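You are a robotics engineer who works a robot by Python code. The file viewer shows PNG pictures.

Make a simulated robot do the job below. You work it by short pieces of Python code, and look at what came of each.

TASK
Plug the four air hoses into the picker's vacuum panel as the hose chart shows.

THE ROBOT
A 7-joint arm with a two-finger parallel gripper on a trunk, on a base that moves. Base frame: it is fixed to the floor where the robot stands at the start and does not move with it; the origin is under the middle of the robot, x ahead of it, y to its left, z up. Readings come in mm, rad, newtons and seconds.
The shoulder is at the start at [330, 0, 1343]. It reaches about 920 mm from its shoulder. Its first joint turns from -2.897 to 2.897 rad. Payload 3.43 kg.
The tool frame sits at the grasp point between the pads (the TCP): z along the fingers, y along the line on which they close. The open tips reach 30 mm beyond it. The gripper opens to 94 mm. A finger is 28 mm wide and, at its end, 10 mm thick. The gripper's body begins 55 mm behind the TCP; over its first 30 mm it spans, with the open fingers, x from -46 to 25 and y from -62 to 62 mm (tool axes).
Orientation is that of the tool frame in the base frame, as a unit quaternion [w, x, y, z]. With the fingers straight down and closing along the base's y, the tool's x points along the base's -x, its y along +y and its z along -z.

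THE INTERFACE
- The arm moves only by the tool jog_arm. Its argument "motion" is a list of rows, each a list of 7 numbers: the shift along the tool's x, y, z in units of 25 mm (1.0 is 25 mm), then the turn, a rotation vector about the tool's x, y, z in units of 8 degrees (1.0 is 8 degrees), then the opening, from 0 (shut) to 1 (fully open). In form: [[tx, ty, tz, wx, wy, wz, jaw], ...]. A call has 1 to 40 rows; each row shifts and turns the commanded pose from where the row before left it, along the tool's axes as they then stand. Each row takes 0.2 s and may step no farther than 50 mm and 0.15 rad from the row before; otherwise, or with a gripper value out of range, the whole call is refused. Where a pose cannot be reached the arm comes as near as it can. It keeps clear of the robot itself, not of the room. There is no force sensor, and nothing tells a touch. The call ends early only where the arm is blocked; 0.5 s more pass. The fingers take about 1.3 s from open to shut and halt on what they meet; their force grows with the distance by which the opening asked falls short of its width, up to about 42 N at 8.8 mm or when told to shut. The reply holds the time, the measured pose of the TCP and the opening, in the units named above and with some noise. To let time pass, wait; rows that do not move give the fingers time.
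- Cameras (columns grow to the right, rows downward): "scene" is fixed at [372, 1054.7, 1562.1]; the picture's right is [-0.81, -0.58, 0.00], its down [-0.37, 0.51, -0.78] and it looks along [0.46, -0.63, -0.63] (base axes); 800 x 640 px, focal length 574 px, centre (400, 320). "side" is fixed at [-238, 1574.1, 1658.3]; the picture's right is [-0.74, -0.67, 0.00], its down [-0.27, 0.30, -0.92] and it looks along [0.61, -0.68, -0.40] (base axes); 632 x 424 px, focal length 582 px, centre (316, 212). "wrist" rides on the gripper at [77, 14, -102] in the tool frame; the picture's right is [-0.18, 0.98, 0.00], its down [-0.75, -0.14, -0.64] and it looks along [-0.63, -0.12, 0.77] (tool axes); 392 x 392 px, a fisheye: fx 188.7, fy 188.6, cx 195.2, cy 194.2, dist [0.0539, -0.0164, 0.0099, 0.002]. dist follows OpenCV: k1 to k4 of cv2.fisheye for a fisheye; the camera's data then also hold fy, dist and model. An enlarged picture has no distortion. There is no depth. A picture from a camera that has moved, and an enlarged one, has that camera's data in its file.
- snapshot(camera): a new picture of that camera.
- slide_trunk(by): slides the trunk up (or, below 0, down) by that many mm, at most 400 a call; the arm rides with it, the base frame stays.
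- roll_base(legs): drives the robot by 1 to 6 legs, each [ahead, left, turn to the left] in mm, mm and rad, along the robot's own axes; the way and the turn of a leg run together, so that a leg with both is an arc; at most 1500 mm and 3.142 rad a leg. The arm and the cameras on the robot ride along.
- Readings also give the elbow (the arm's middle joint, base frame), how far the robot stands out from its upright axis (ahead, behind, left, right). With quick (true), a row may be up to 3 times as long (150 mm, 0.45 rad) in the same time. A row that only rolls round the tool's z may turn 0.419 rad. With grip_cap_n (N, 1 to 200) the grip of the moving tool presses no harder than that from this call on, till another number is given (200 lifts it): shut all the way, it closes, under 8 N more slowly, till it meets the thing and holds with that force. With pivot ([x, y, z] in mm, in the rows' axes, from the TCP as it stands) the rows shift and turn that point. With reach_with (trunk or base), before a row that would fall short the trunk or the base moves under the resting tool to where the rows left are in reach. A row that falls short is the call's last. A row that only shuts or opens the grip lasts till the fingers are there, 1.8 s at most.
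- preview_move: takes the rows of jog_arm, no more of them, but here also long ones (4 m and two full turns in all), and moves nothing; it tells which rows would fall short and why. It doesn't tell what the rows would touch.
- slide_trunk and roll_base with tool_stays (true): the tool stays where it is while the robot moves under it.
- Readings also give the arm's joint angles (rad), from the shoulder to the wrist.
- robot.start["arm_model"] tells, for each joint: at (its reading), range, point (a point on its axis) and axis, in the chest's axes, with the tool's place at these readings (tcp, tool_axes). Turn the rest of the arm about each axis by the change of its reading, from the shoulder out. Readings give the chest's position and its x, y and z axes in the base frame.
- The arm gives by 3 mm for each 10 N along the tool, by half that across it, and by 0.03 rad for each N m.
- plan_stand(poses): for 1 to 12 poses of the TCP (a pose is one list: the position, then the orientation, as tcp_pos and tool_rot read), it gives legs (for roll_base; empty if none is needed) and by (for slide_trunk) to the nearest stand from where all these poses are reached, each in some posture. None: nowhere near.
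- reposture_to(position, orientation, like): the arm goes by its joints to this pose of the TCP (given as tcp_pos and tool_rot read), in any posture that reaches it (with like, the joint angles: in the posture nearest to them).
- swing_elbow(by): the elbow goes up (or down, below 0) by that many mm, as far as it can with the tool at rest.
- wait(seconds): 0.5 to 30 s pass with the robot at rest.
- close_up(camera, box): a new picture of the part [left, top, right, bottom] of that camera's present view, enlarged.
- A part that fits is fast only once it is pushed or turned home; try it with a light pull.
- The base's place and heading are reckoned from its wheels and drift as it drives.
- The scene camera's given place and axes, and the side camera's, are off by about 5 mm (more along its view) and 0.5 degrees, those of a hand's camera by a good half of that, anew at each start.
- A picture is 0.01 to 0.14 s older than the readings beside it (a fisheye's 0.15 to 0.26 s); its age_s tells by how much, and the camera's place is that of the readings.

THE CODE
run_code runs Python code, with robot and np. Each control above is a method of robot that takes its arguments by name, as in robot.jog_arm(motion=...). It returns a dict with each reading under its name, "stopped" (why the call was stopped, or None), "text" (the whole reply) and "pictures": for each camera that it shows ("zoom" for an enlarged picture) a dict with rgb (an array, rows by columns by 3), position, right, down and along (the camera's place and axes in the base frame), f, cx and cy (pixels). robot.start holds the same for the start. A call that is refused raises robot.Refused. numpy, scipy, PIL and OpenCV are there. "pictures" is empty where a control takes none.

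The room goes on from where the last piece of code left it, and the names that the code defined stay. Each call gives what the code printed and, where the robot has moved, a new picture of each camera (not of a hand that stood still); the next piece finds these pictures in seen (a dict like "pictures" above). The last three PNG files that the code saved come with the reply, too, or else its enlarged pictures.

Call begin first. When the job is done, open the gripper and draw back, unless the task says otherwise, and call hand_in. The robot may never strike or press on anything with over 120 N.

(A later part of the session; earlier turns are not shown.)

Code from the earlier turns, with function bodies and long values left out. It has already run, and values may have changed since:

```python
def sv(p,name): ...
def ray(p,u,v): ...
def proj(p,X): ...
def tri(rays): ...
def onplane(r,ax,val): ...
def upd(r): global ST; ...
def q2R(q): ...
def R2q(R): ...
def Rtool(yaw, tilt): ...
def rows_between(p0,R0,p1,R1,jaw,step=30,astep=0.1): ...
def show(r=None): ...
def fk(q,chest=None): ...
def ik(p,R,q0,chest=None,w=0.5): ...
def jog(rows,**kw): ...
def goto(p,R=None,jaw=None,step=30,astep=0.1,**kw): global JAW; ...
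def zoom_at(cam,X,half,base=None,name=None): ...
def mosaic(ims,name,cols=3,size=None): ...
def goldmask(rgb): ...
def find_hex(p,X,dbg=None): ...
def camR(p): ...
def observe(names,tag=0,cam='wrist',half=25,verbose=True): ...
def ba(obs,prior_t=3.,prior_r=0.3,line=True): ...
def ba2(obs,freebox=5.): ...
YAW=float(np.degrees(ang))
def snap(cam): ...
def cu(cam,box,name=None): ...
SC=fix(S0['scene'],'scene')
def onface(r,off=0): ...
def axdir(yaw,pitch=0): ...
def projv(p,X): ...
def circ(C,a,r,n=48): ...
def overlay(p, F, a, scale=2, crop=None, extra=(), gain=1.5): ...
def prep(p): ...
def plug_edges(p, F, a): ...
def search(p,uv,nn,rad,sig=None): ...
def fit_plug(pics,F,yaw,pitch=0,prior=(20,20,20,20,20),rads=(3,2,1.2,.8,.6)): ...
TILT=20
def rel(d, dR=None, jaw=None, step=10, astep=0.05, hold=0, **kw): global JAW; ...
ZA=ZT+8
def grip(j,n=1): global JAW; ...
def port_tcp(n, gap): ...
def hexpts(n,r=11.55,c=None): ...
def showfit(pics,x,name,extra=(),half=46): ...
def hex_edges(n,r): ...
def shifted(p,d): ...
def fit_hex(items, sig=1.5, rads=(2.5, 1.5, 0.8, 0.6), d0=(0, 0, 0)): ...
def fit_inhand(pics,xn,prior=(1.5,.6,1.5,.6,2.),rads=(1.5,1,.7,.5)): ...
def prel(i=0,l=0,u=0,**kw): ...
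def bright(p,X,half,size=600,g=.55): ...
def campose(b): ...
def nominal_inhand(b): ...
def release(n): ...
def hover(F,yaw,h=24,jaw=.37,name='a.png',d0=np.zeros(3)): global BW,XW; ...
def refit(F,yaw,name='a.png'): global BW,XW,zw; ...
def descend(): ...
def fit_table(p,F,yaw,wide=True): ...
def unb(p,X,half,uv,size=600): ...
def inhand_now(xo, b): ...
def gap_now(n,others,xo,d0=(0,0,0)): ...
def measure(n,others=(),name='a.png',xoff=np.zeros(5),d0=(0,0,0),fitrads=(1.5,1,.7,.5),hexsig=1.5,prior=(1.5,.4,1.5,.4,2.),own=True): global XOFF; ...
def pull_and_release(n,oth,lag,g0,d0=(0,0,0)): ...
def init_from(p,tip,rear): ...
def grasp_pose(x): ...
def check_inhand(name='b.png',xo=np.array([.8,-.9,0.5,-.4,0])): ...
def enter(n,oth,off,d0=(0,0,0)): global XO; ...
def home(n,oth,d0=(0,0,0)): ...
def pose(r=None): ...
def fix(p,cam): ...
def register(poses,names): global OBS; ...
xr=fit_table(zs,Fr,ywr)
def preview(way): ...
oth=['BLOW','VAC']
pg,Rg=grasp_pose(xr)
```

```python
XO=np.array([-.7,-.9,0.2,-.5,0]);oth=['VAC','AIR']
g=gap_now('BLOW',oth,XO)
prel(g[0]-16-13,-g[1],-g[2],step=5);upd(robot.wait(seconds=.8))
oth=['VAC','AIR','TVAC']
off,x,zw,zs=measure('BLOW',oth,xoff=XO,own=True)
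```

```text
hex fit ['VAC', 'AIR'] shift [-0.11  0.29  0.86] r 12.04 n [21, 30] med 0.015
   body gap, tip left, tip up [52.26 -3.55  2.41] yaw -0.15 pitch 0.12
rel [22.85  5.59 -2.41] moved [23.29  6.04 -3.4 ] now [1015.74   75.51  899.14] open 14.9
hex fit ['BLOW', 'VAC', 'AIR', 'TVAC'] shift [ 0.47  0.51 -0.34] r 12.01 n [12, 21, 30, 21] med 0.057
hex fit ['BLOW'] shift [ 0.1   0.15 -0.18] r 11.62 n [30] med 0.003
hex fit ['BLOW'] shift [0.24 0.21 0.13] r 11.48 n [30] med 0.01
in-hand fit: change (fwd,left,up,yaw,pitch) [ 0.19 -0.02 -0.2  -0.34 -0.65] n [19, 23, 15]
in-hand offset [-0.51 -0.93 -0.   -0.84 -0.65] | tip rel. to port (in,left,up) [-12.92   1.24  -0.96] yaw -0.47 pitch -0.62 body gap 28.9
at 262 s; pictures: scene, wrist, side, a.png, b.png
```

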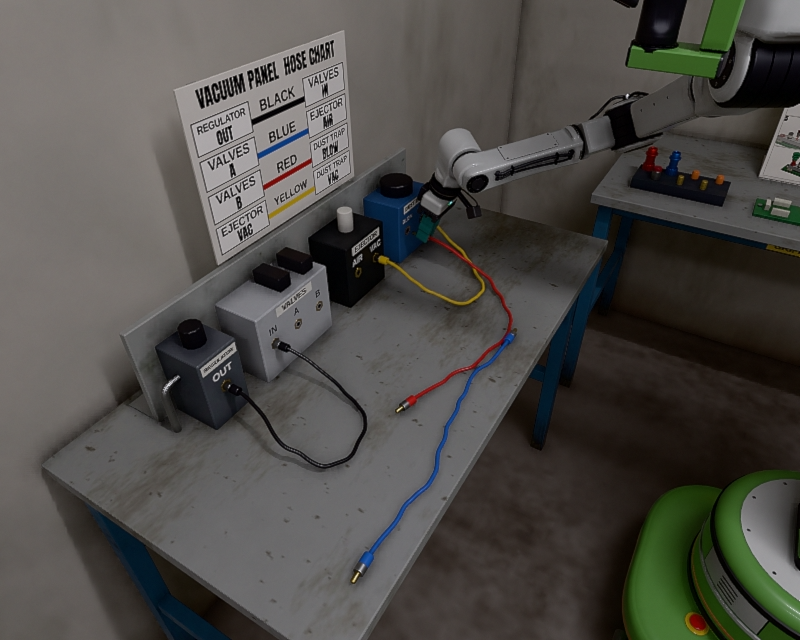

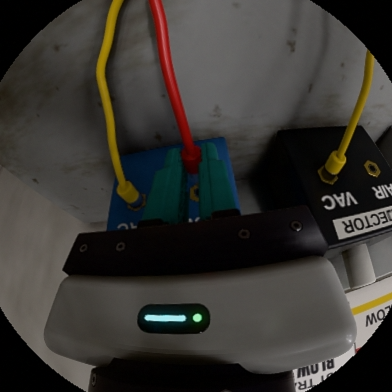

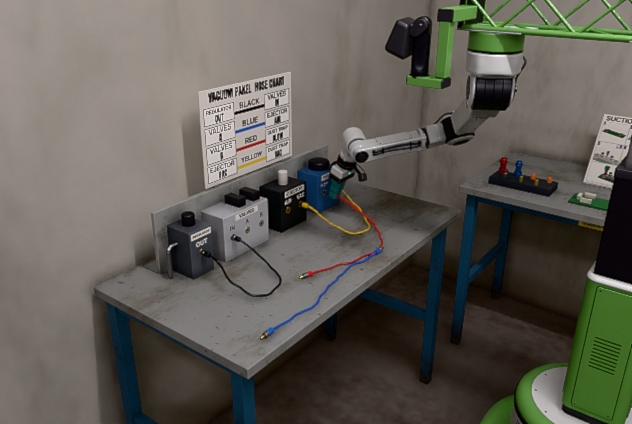

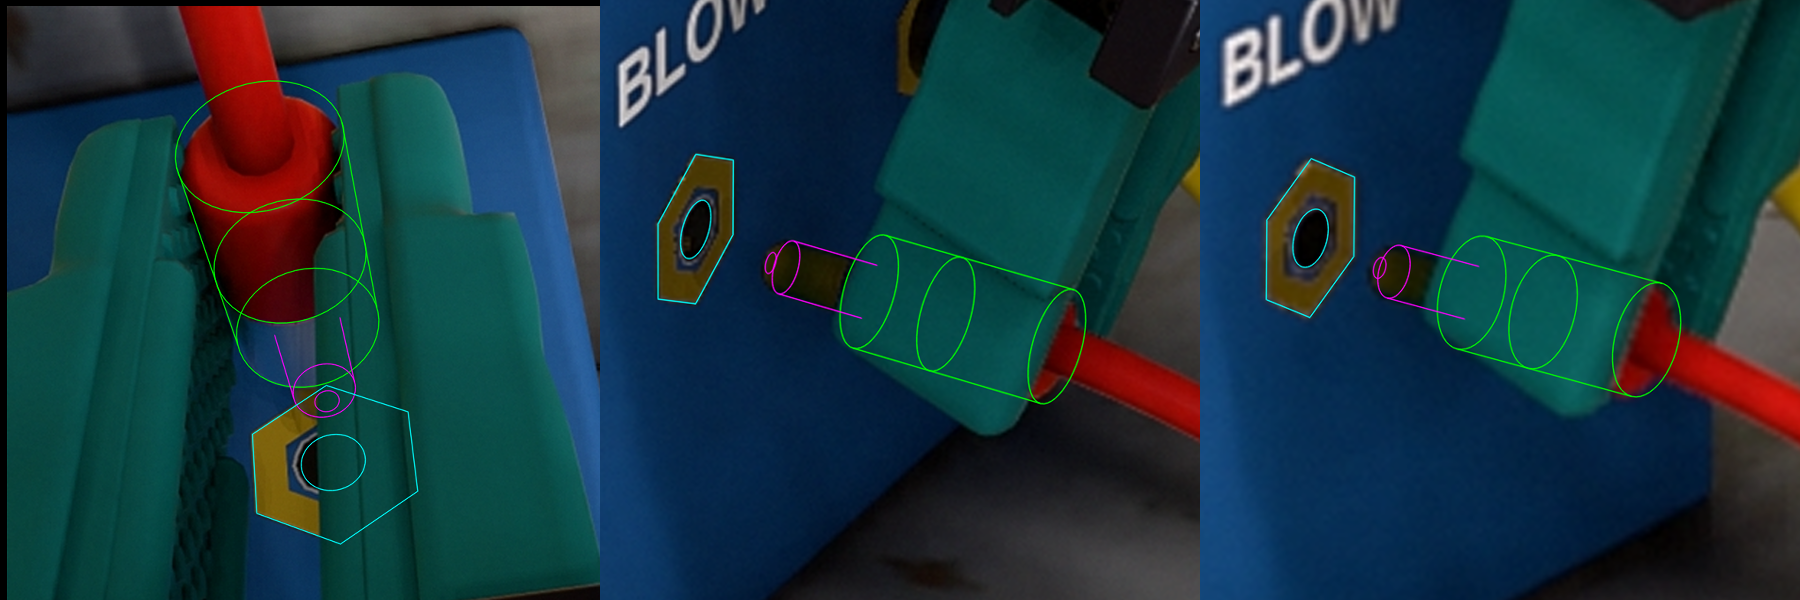

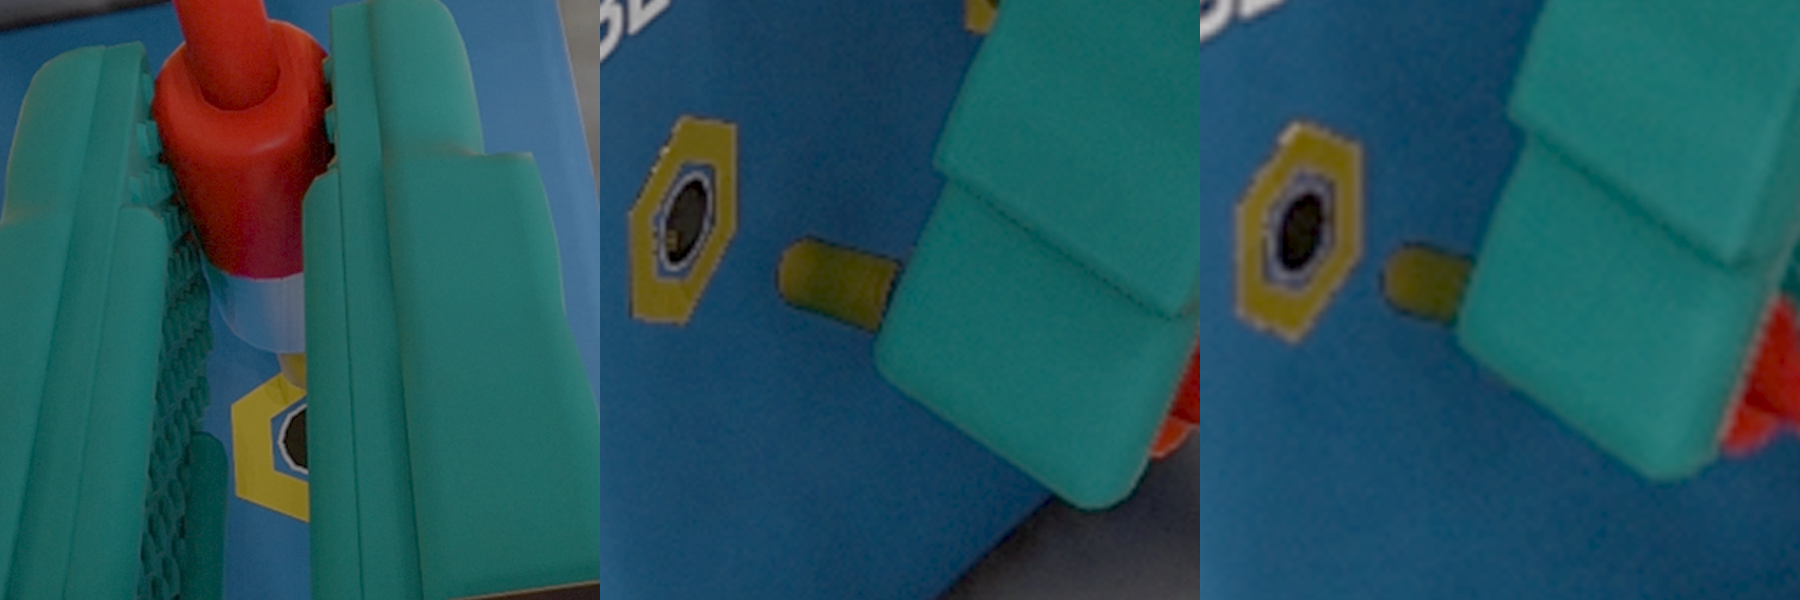

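```python
_=enter('BLOW',oth,off)
```

```text
rel [ 9.49 -0.4   0.96] moved [10.9   0.22  1.  ] now [1025.24   76.83  901.04] open 14.9
hex fit ['VAC', 'AIR', 'TVAC'] shift [-0.25 -0.2  -0.33] r 11.98 n [21, 30, 21] med 0.075
   body gap, tip left, tip up [19.18 -0.18 -0.27] yaw -0.53 pitch -0.59
rel [9.14 0.81 0.  ] moved [ 7.7  -0.49 -1.1 ] now [1032.84   76.34  900.04] open 14.9
hex fit ['VAC', 'AIR', 'TVAC'] shift [-0.29  0.89  1.01] r 11.95 n [15, 24, 21] med 0.142
in-hand offset [-0.51 -0.93 -0.   -0.84 -0.65] | tip rel. to port (in,left,up) [4.26 0.35 0.51] yaw -0.43 pitch -0.63 body gap 11.7
at 266 s; pictures: scene, wrist, side, a.png, b.png
```

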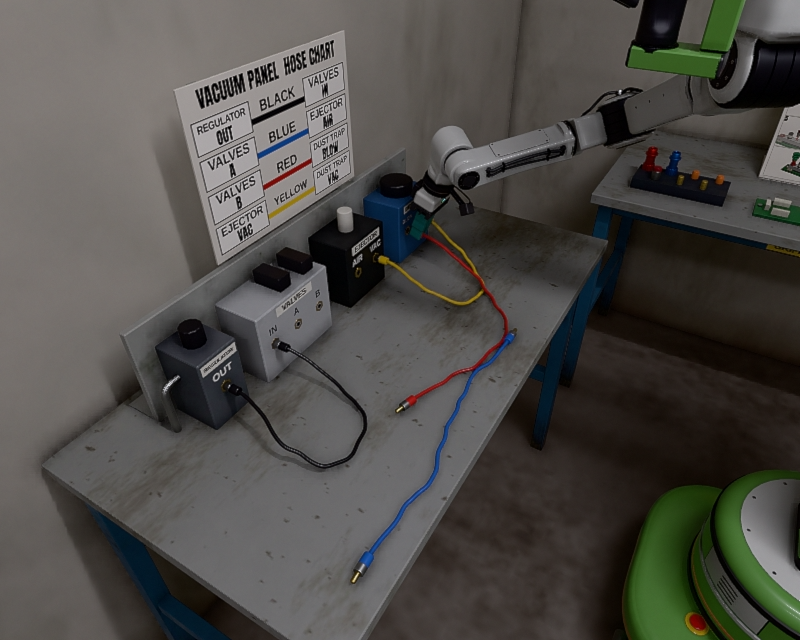

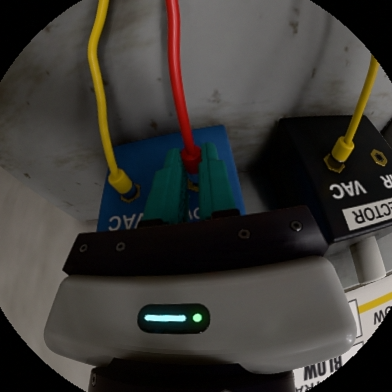

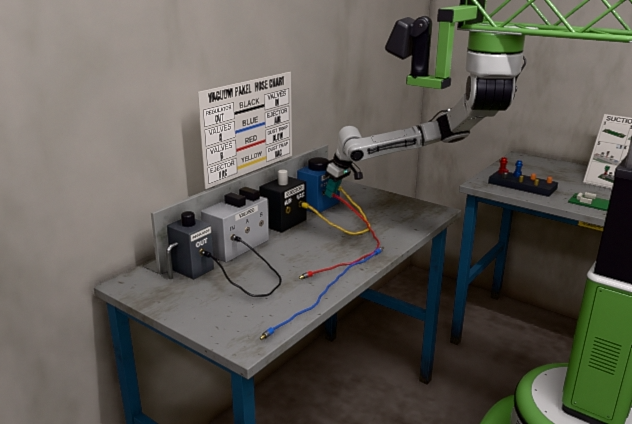

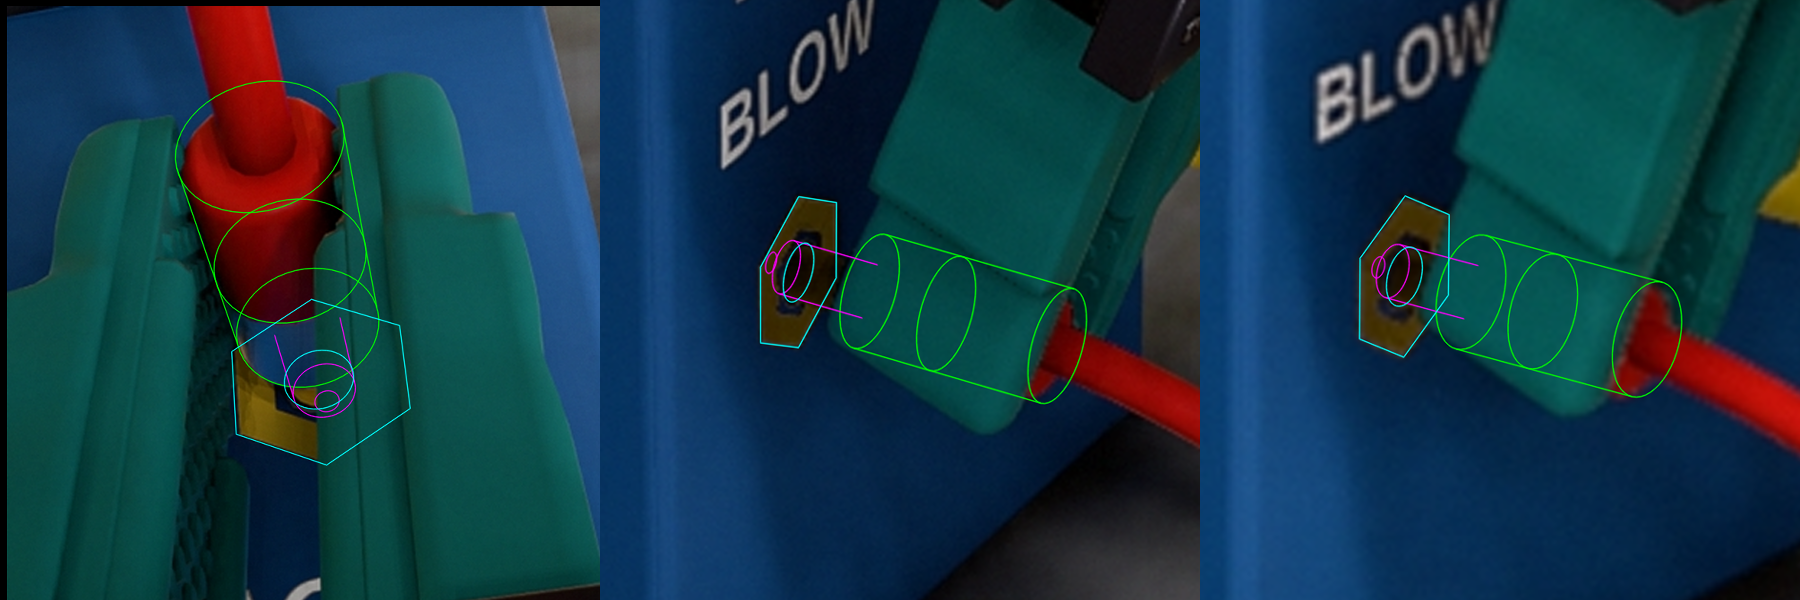

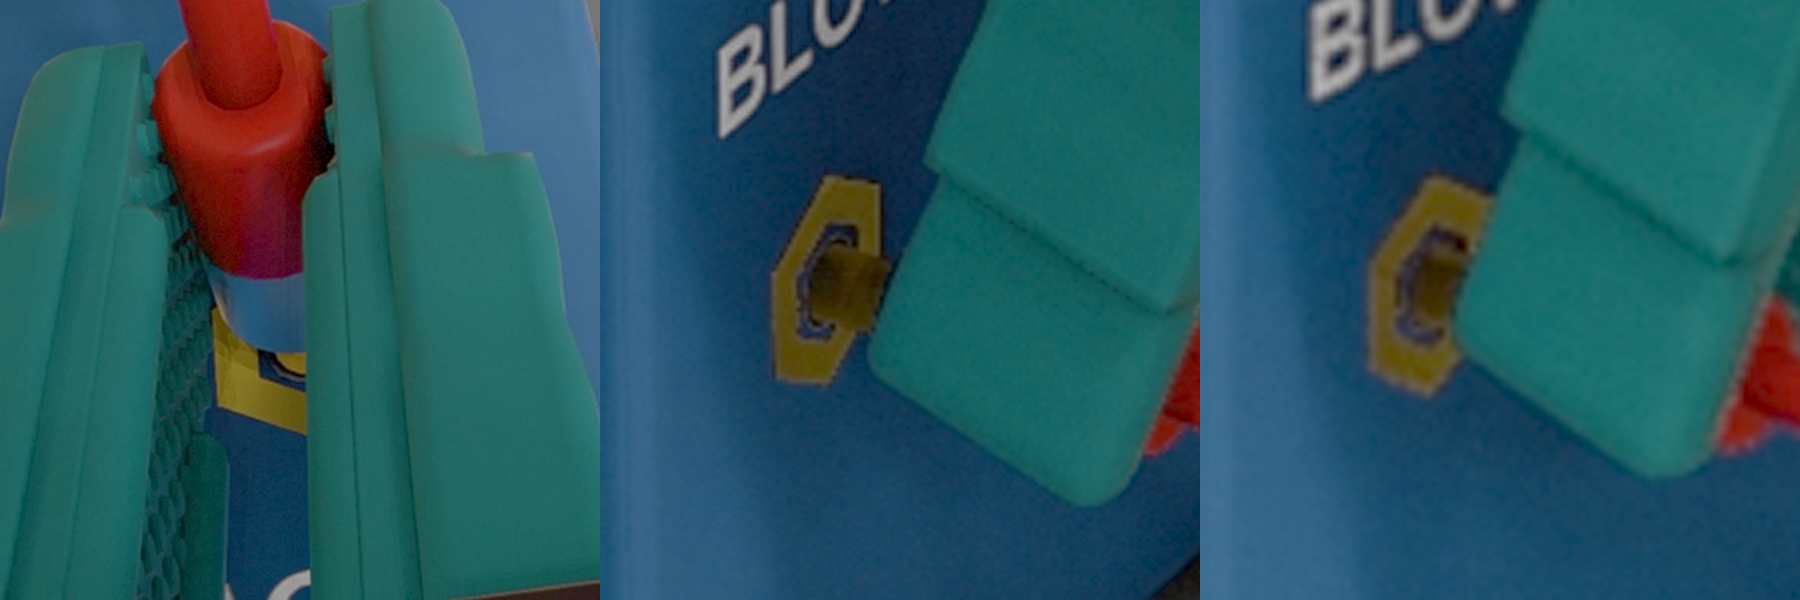

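```python
home('BLOW',oth)
```

```text
rel [7.97 0.71 0.  ] moved [4.9  1.61 1.7 ] now [1038.13   77.75  901.74] open 14.9
hex fit ['VAC', 'AIR', 'TVAC'] shift [-0.38  0.4   0.11] r 11.97 n [21, 30, 21] med 0.054
   body gap, tip left, tip up [ 5.4  -0.1   0.07] yaw -0.5 pitch -0.97
rel [4.98 0.44 0.  ] moved [ 5.4  -0.59 -0.3 ] now [1043.84   77.26  901.44] open 14.9
hex fit ['VAC', 'AIR', 'TVAC'] shift [ 0.31 -0.22 -0.24] r 12.0 n [21, 30, 21] med 0.033
   body gap, tip left, tip up [ 0.39 -0.28 -0.16] yaw -0.29 pitch -0.95
rel [1.99 0.18 0.  ] moved [0. 0. 0.] now [1043.84   77.26  901.44] open 14.9
hex fit ['VAC', 'AIR', 'TVAC'] shift [-0.4   0.9   0.25] r 12.02 n [21, 30, 21] med 0.047
   body gap, tip left, tip up [ 0.27 -0.26 -0.14] yaw -0.29 pitch -1.18
gaps [np.float64(5.397694736609923), np.float64(0.3931527412035449), np.float64(0.27067790792007956)] commanded -5.0
rel [-6.84 -0.61  0.  ] moved [-0.3 -0.  -0.4] now [1043.54   77.26  901.04] open 14.9
hex fit ['VAC', 'AIR', 'TVAC'] shift [ 0.96  0.6  -0.2 ] r 12.03 n [21, 30, 21] med 0.081
   body gap, tip left, tip up [ 0.39 -0.27  0.04] yaw -0.26 pitch -0.26
rel [1.59 0.14 0.  ] moved [0. 0. 0.] now [1043.54   77.16  900.94] open 14.9
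opening 33.8 [1044.4, 81.4, 900.2]
rel [-17.93  -1.59  42.  ] moved [-18.7   -0.13  42.4 ] now [1025.84   76.43  942.34] open 33.8
rel [-44.82  -3.97  25.  ] moved [-45.39  -4.98  26.8 ] now [980.44  71.45 969.14] open 33.8
at 278 s; pictures: scene, wrist, side, a.png, b.png
```

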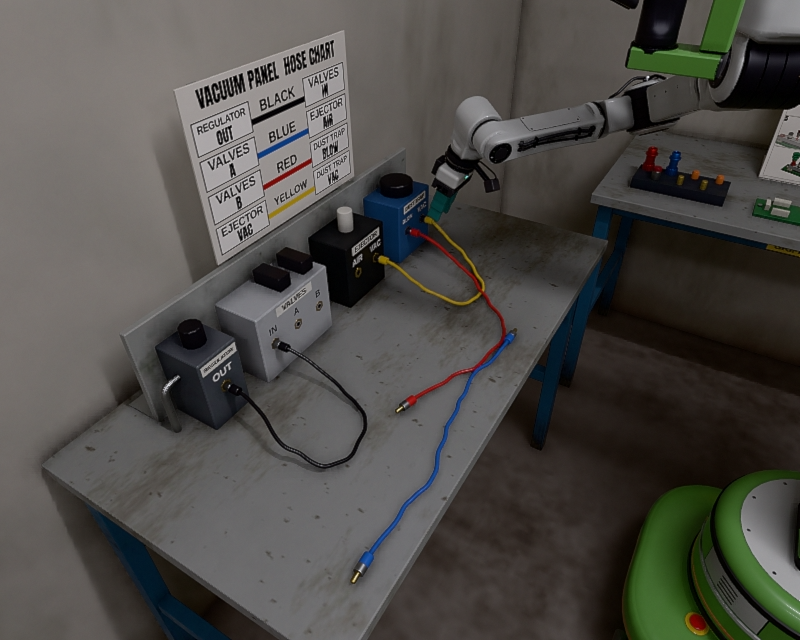

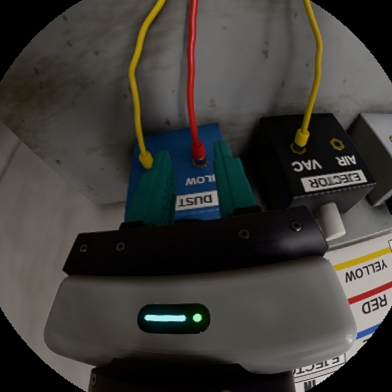

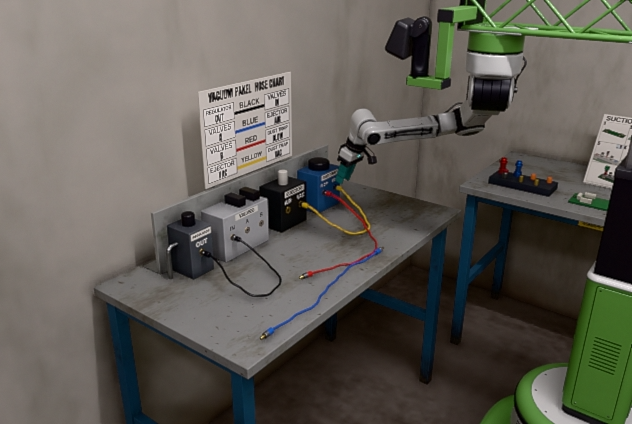

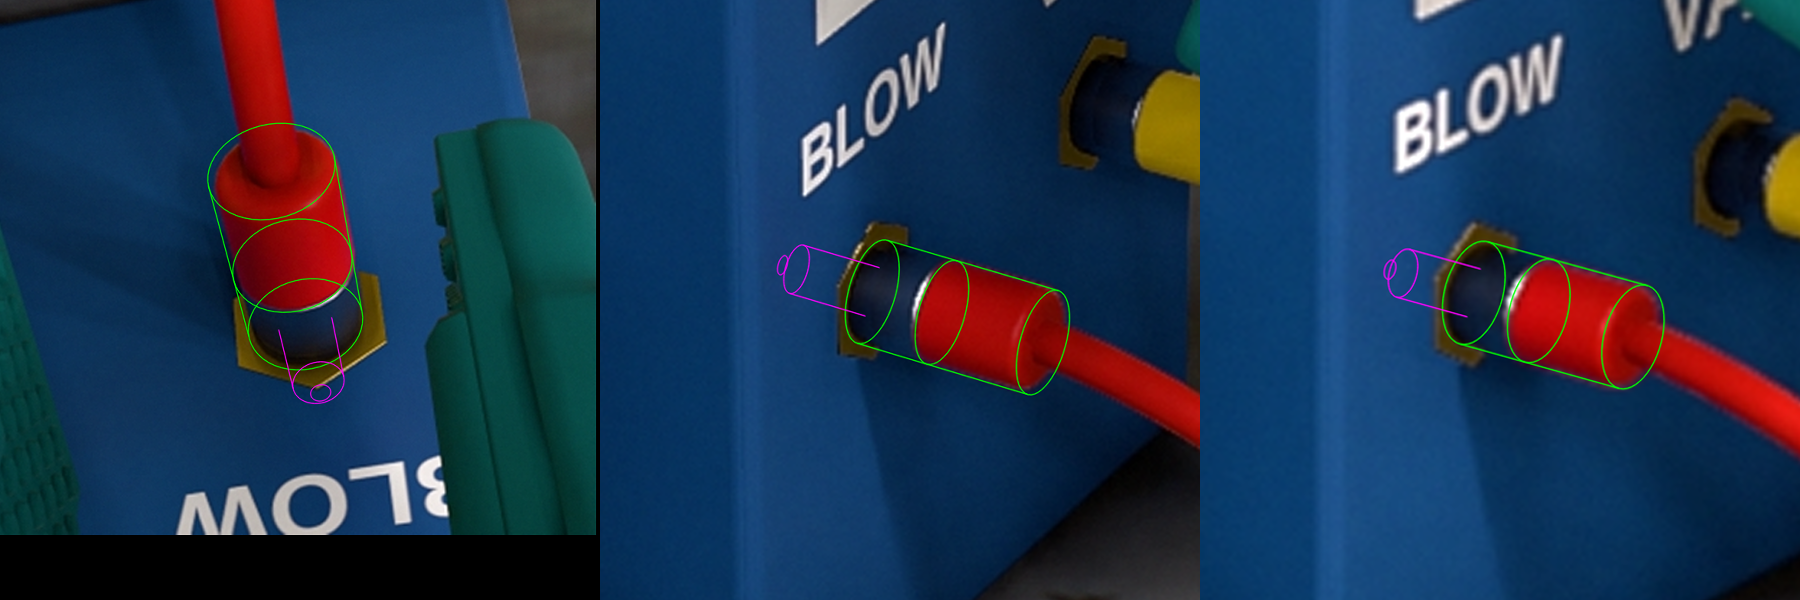

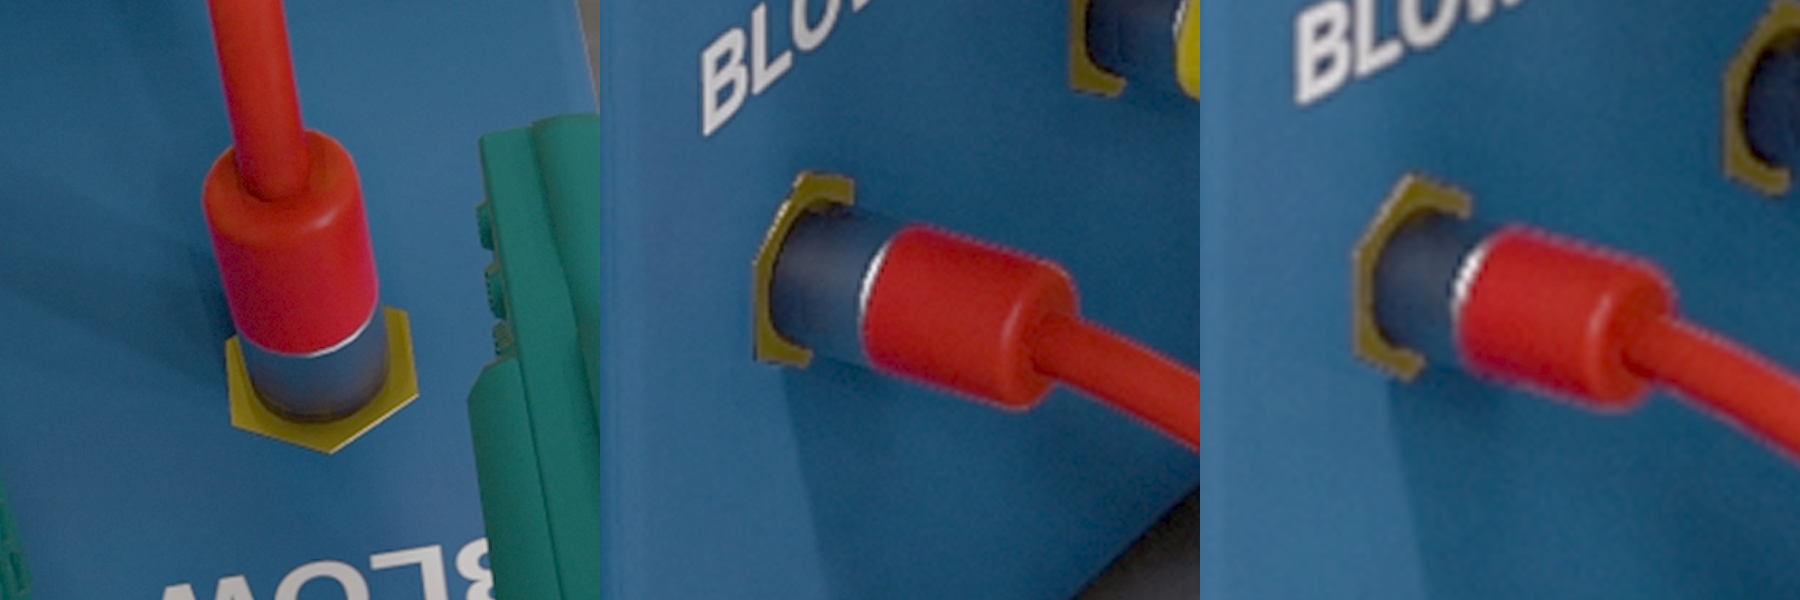

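```python
goto([900,130,985],Rtool(YAW,TILT),step=25)
r=upd(robot.roll_base(legs=[[-45,330,0]]));upd(robot.wait(seconds=1));show()
register([([930,450,960],YAW,25),([940,400,965],YAW+10,25),([950,330,965],YAW,25),([930,490,965],YAW-15,25)],['A','B','AIR'])
goto([860,330,1020],Rtool(YAW,TILT),step=25)
z1=zoom_at('scene',[785,480,ZA],54,SC,name='a.png');z2=zoom_at('scene',[660,765,ZA],54,SC,name='b.png');z3=zoom_at('scene',[720,240,ZA],54,SC,name='c.png')
```

```text
goto [900. 130. 985.] err [ 0.55 -1.18 -0.06] rot err deg [-0.06 -0.17  0.03] open 33.8
clock 282.3; tcp_pos [827.5, 451.5, 985.7]; tool_rot [0.175, -0.041, 0.984, 0.007]; opening 33.8; joint angles [1.189, 1.072, -1.929, 2.271, 0.649, -1.501, 1.154]; elbow [562.6, 167.7, 1157.2]; trunk travel left (down, up) [-539.0, 71.0]; robot x, y, heading [57.9, 405.0, 0.087]; chest position [386.9, 435.5, 1344.8]; 
goto [930. 450. 960.] err [-0.29 -0.43 -0.16] rot err deg [ 0.04  0.04 -0.38] open 33.8
goto [940. 400. 965.] err [-0.11  0.09 -0.96] rot err deg [0.01 0.07 0.34] open 33.8
goto [950. 330. 965.] err [-0.19  0.3   0.64] rot err deg [ 0.08  0.02 -0.01] open 33.8
goto [930. 490. 965.] err [ 0.24  0.07 -0.06] rot err deg [-0.25 -0.04 -0.01] open 33.8
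['AIR', 'B', 'AIR', 'A', 'B', 'A', 'AIR'] 
drift [-0.08  4.84  0.17 -0.06] per pose [-0.01  0.05 -0.08 -0.21  0.13 -0.51  0.14 -0.05  0.26  0.08 -0.12  0.26] rms 0.2102684073114232
goto [ 860.  330. 1020.] err [0.25 0.47 0.9 ] rot err deg [-0.06 -0.06 -0.03] open 33.8
at 292 s; pictures: scene, wrist, side, a.png, b.png, c.png
```

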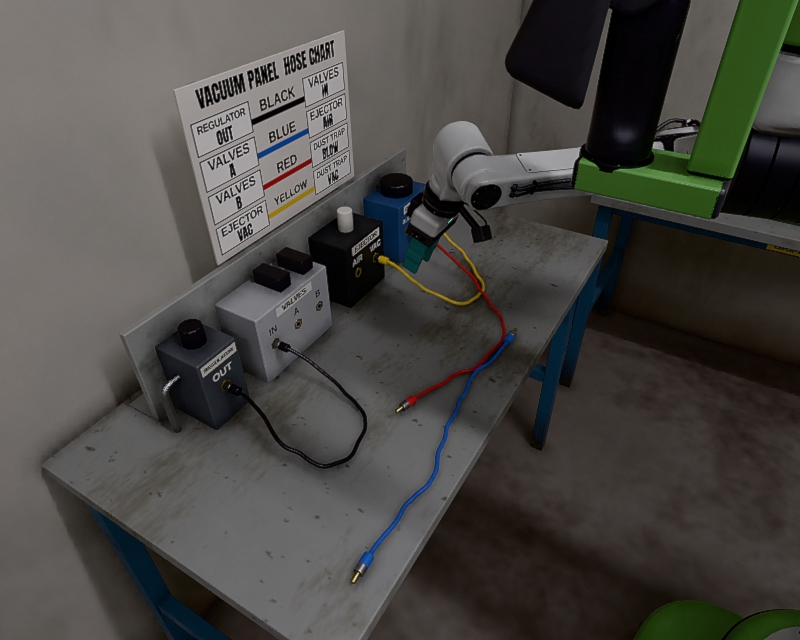

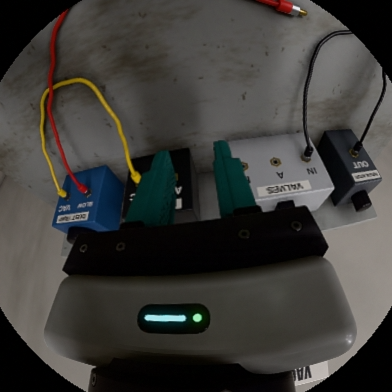

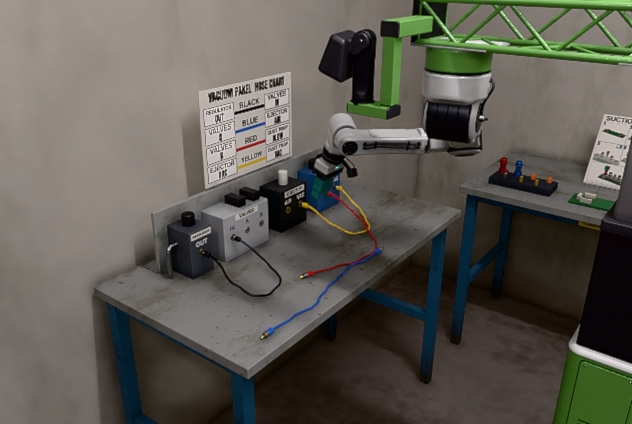

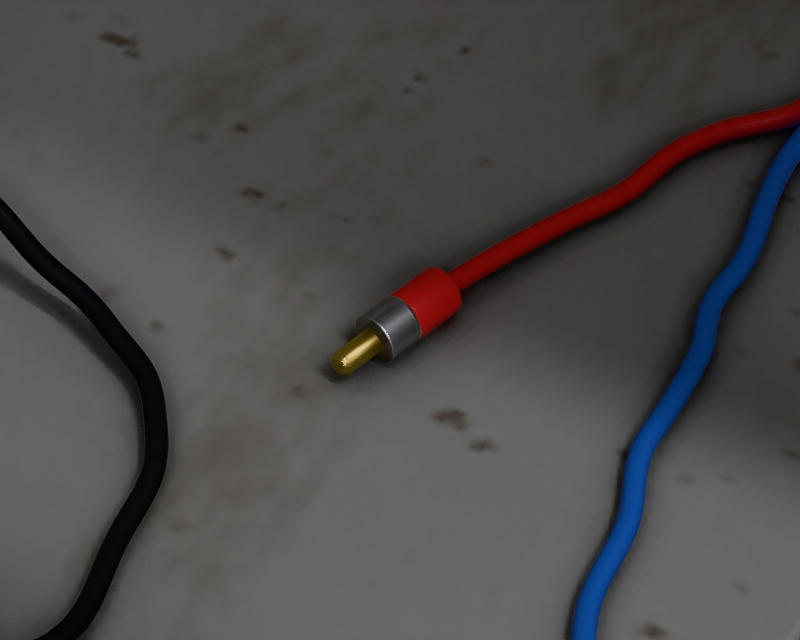

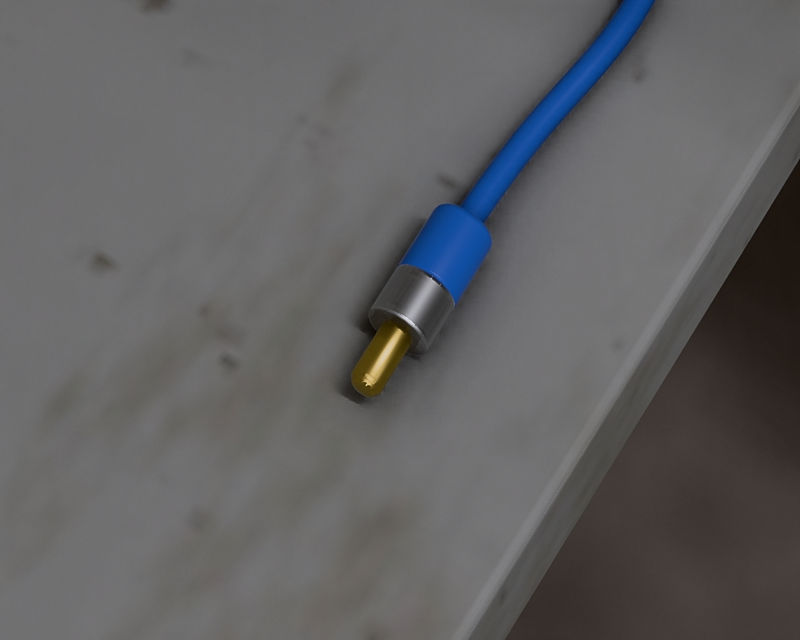

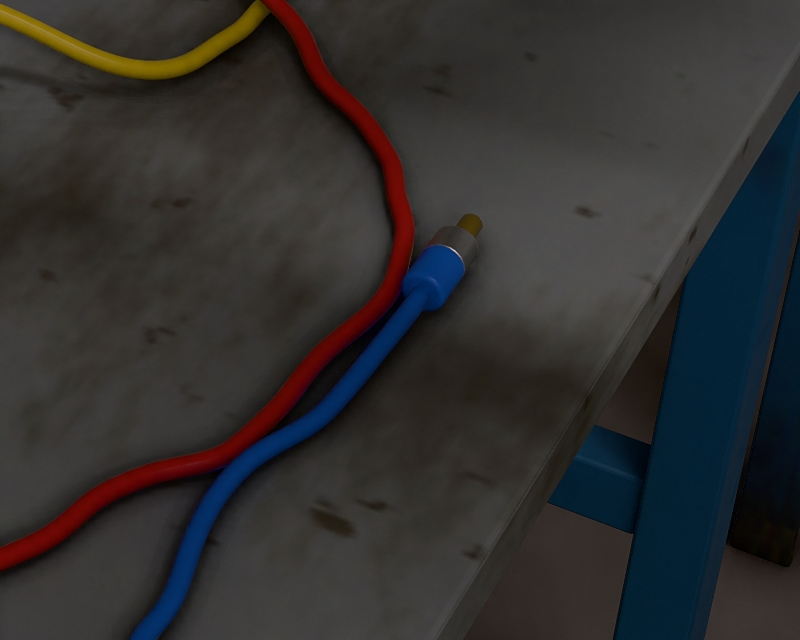

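```python
F,yw=init_from(z1,(346,361),(447,285));xr=fit_table(z1,F,yw)
pg,Rg=grasp_pose(xr)
preview([(pg+[0,0,80],Rg),(pg,Rg)])
goto(pg+[0,0,80],Rg,step=20)
hover(xr[:3],xr[3]);show()
```

```text
length 42.925136509120655
plug fit [786.47 490.53 809.    80.45   0.02] n [63] med res mm 0.018
on table [786.47 490.53 809.    80.45   0.  ]
every row is in reach
goto [782.08 464.4  914.2 ] err [-0.52  1.02 -1.6 ] rot err deg [-0.06  0.04  0.04] open 33.8
goto [782.08 464.4  858.2 ] err [-0.52 -0.18  1.  ] rot err deg [-0.03  0.33  0.25] open 34.8
plug fit [784.82 490.59 809.    80.24  -0.02] n [63] med res mm 0.091
on table [784.82 490.59 809.    80.24   0.  ]
clock 297.9; tcp_pos [782.1, 464.7, 859.4]; tool_rot [0.13, -0.637, 0.752, 0.113]; opening 34.8; joint angles [1.19, 1.162, -2.182, 2.028, 1.014, -0.934, -0.295]; elbow [562.8, 154.1, 1177.1]; trunk travel left (down, up) [-539.0, 71.0]; robot x, y, heading [57.9, 405.0, 0.087]; chest position [387.3, 435.3, 1345.2];
at 298 s; pictures: scene, wrist, side, a.png
```

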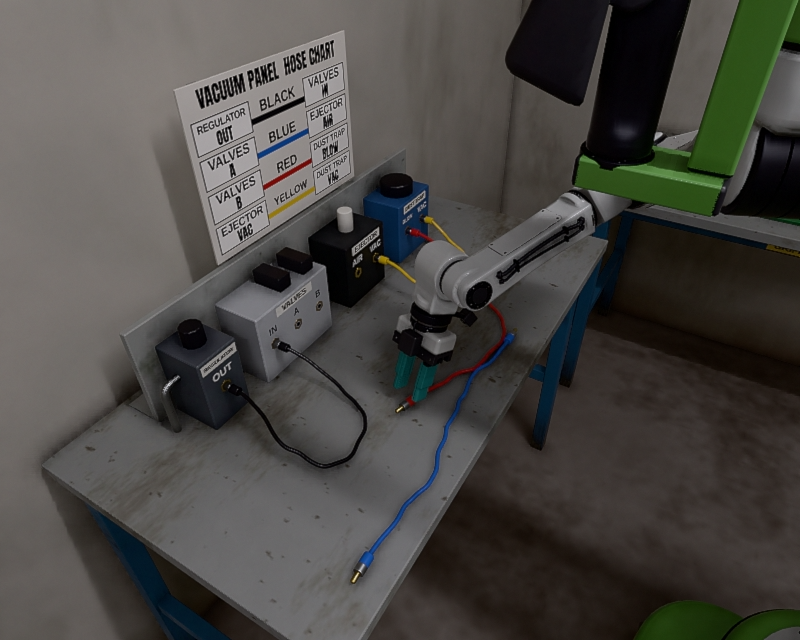

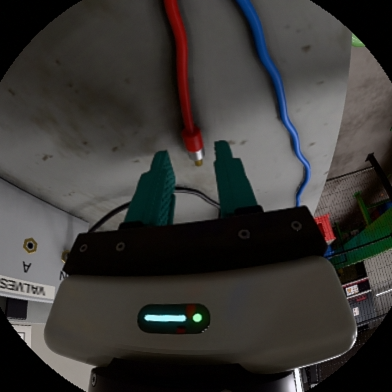

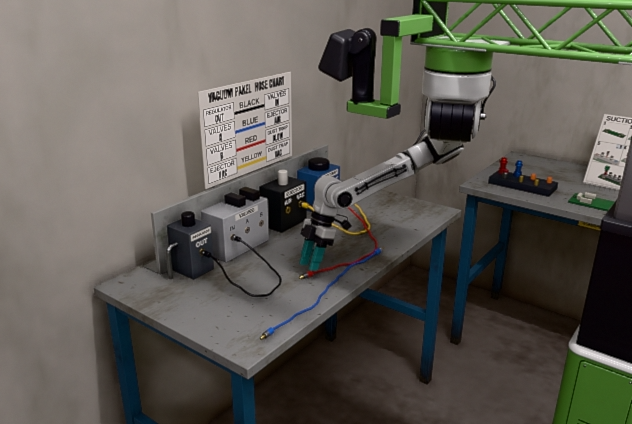

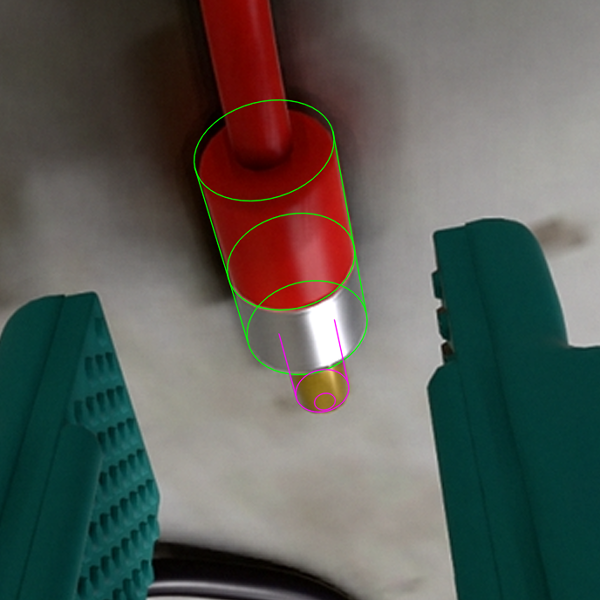

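```python
descend();grip(0.0)
rel([5,0,45],step=8);upd(robot.wait(seconds=.5));check_inhand('a.png')
goto([860,445,915],Rtool(40,TILT),step=12,astep=.07)
goto(port_tcp('B',35),Rtool(YAW+.5,TILT),step=12,astep=.07);upd(robot.wait(seconds=.8));check_inhand('b.png')
```

```text
descend [ -0.58   2.77 -25.65] dyaw -0.28
rel [-0.58  2.77  0.  ] moved [-0.4  1.3  0.1] now [781.16 465.72 859.4 ] open 34.8
rel [  0.     0.   -25.65] moved [ -1.4   1.8 -25.7] now [779.76 467.52 833.7 ] open 34.8
opening 14.8 [780.6, 467.7, 834.0]
rel [ 5.  0. 45.] moved [ 6.6 -1.8 45.4] now [786.66 465.62 879.3 ] open 14.8
goto [860. 445. 915.] err [0.47 0.97 0.9 ] rot err deg [0.23 0.1  0.33] open 14.7
goto [962.47 411.51 901.57] err [-2.17 -1.57  0.83] rot err deg [-0.22 -0.43 -0.21] open 14.8
at 309 s; pictures: scene, wrist, side, a.png, b.png
```

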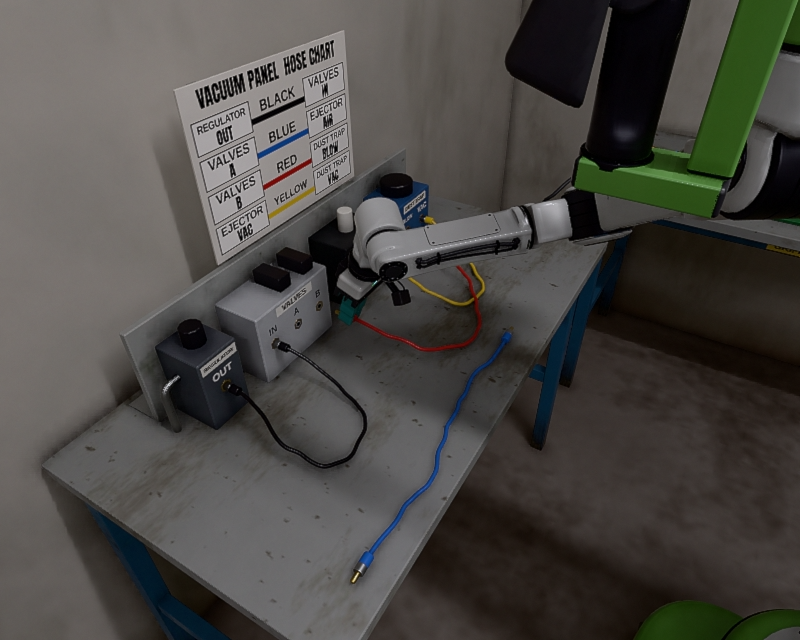

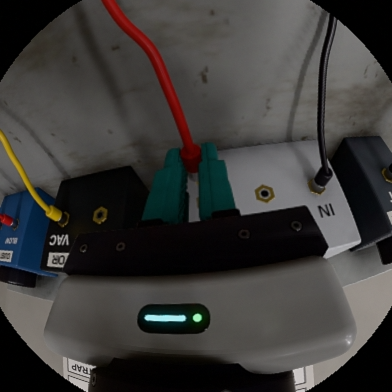

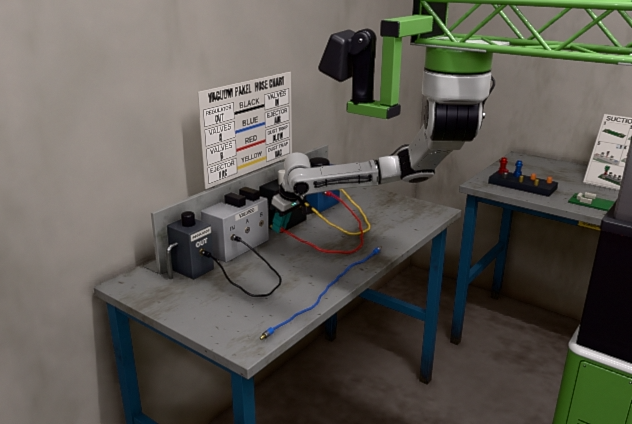

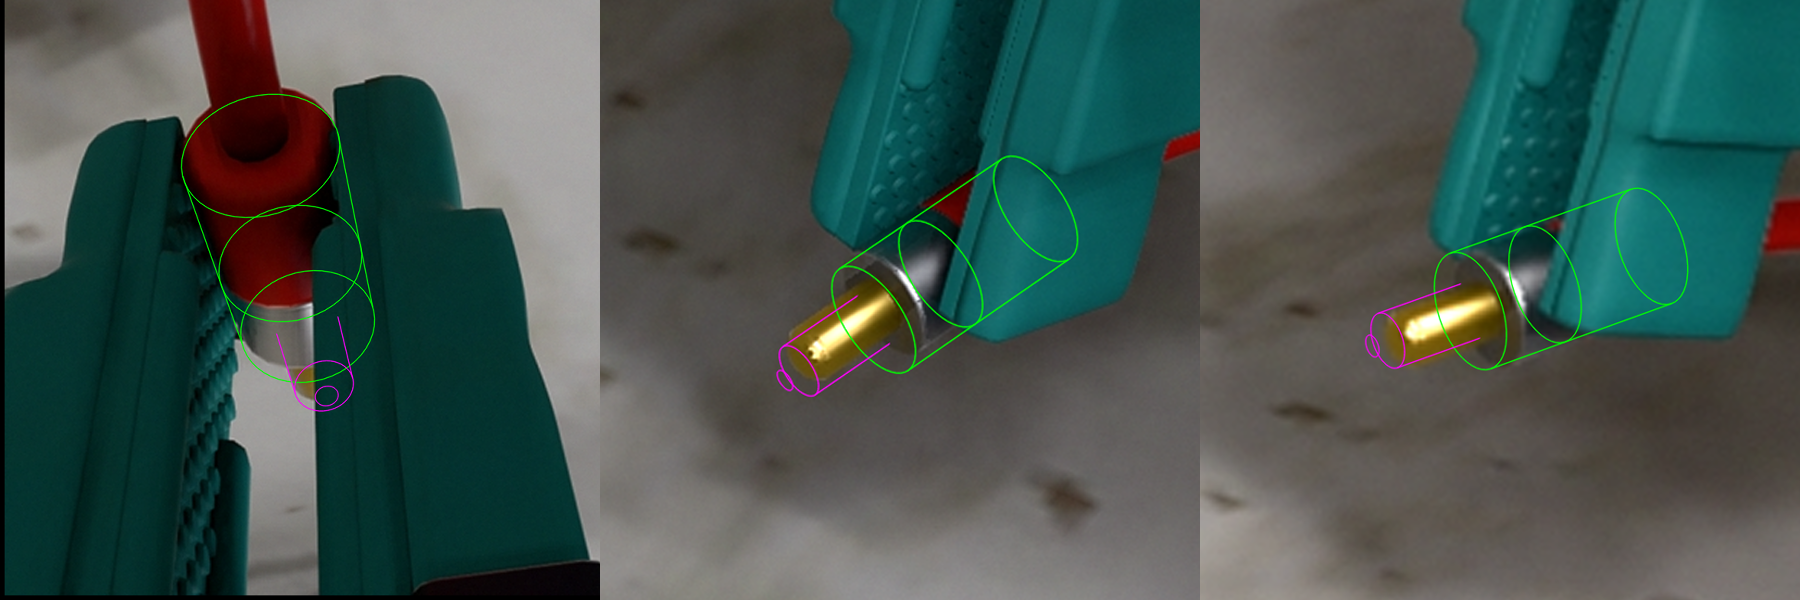

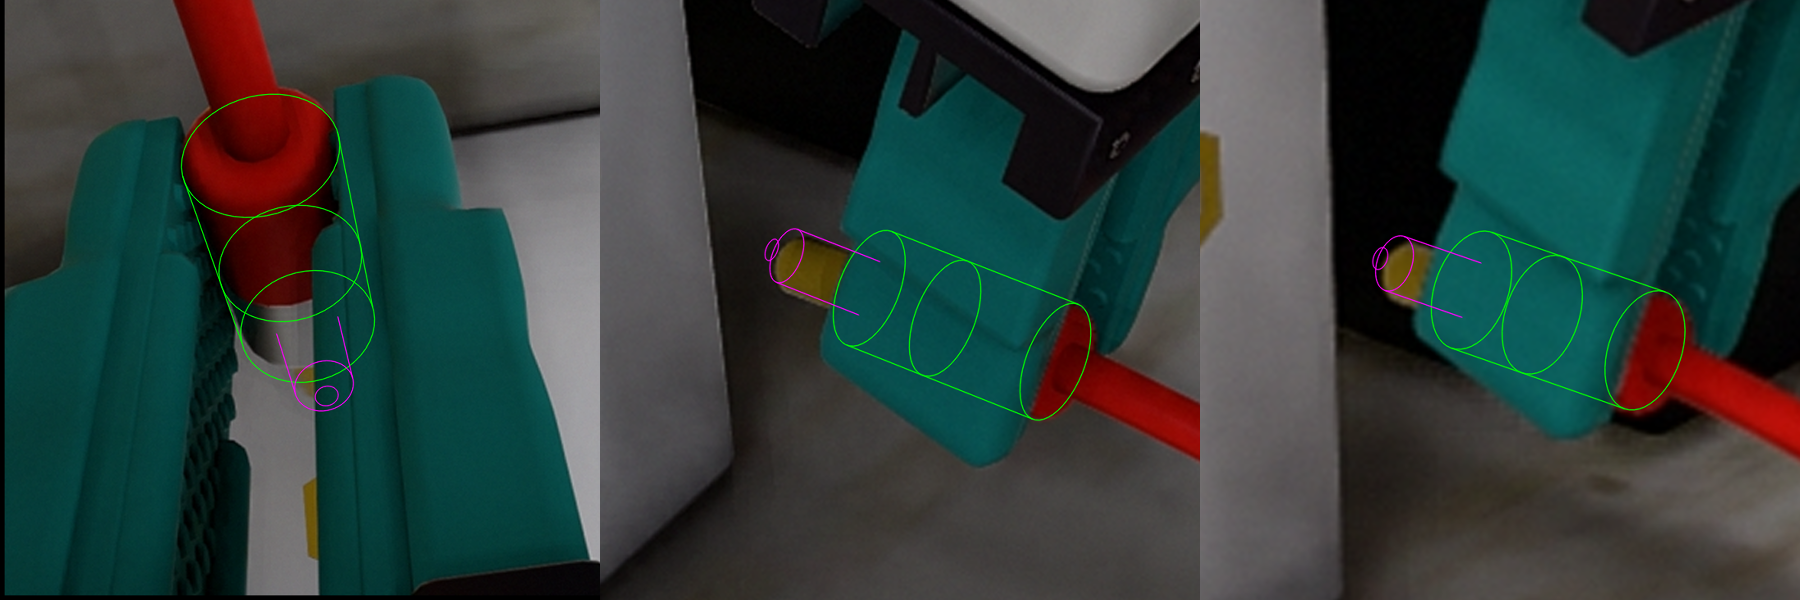

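```python
XO=np.array([-1.5,-.9,-0.1,-.5,0]);oth=['A','IN','AIR']
g=gap_now('B',oth,XO)
prel(g[0]-16-13,-g[1],-g[2],step=5);upd(robot.wait(seconds=.8))
off,x,zw,zs=measure('B',oth,xoff=XO,own=True)
```

```text
hex fit ['A', 'IN', 'AIR'] shift [-0.16  0.93  0.23] r 12.02 n [30, 21, 30] med 0.097
   body gap, tip left, tip up [54.01 -1.69  0.3 ] yaw -0.16 pitch 0.43
rel [24.76  3.89 -0.3 ] moved [26.5   4.92 -1.8 ] now [986.69 414.95 901.1 ] open 14.8
hex fit ['B', 'A', 'IN', 'AIR'] shift [-0.7  -0.28  0.05] r 12.02 n [12, 30, 21, 30] med 0.042
hex fit ['B'] shift [ 0.02 -0.03 -0.13] r 11.89 n [30] med 0.005
hex fit ['B'] shift [0.19 0.1  0.  ] r 11.81 n [30] med 0.004
in-hand fit: change (fwd,left,up,yaw,pitch) [-0.68  0.25  0.38 -0.42 -0.52] n [22, 17, 9]
in-hand offset [-2.17 -0.65  0.29 -0.92 -0.52] | tip rel. to port (in,left,up) [-13.29   0.82   0.35] yaw -0.55 pitch -0.06 body gap 29.3
at 312 s; pictures: scene, wrist, side, a.png, b.png
```

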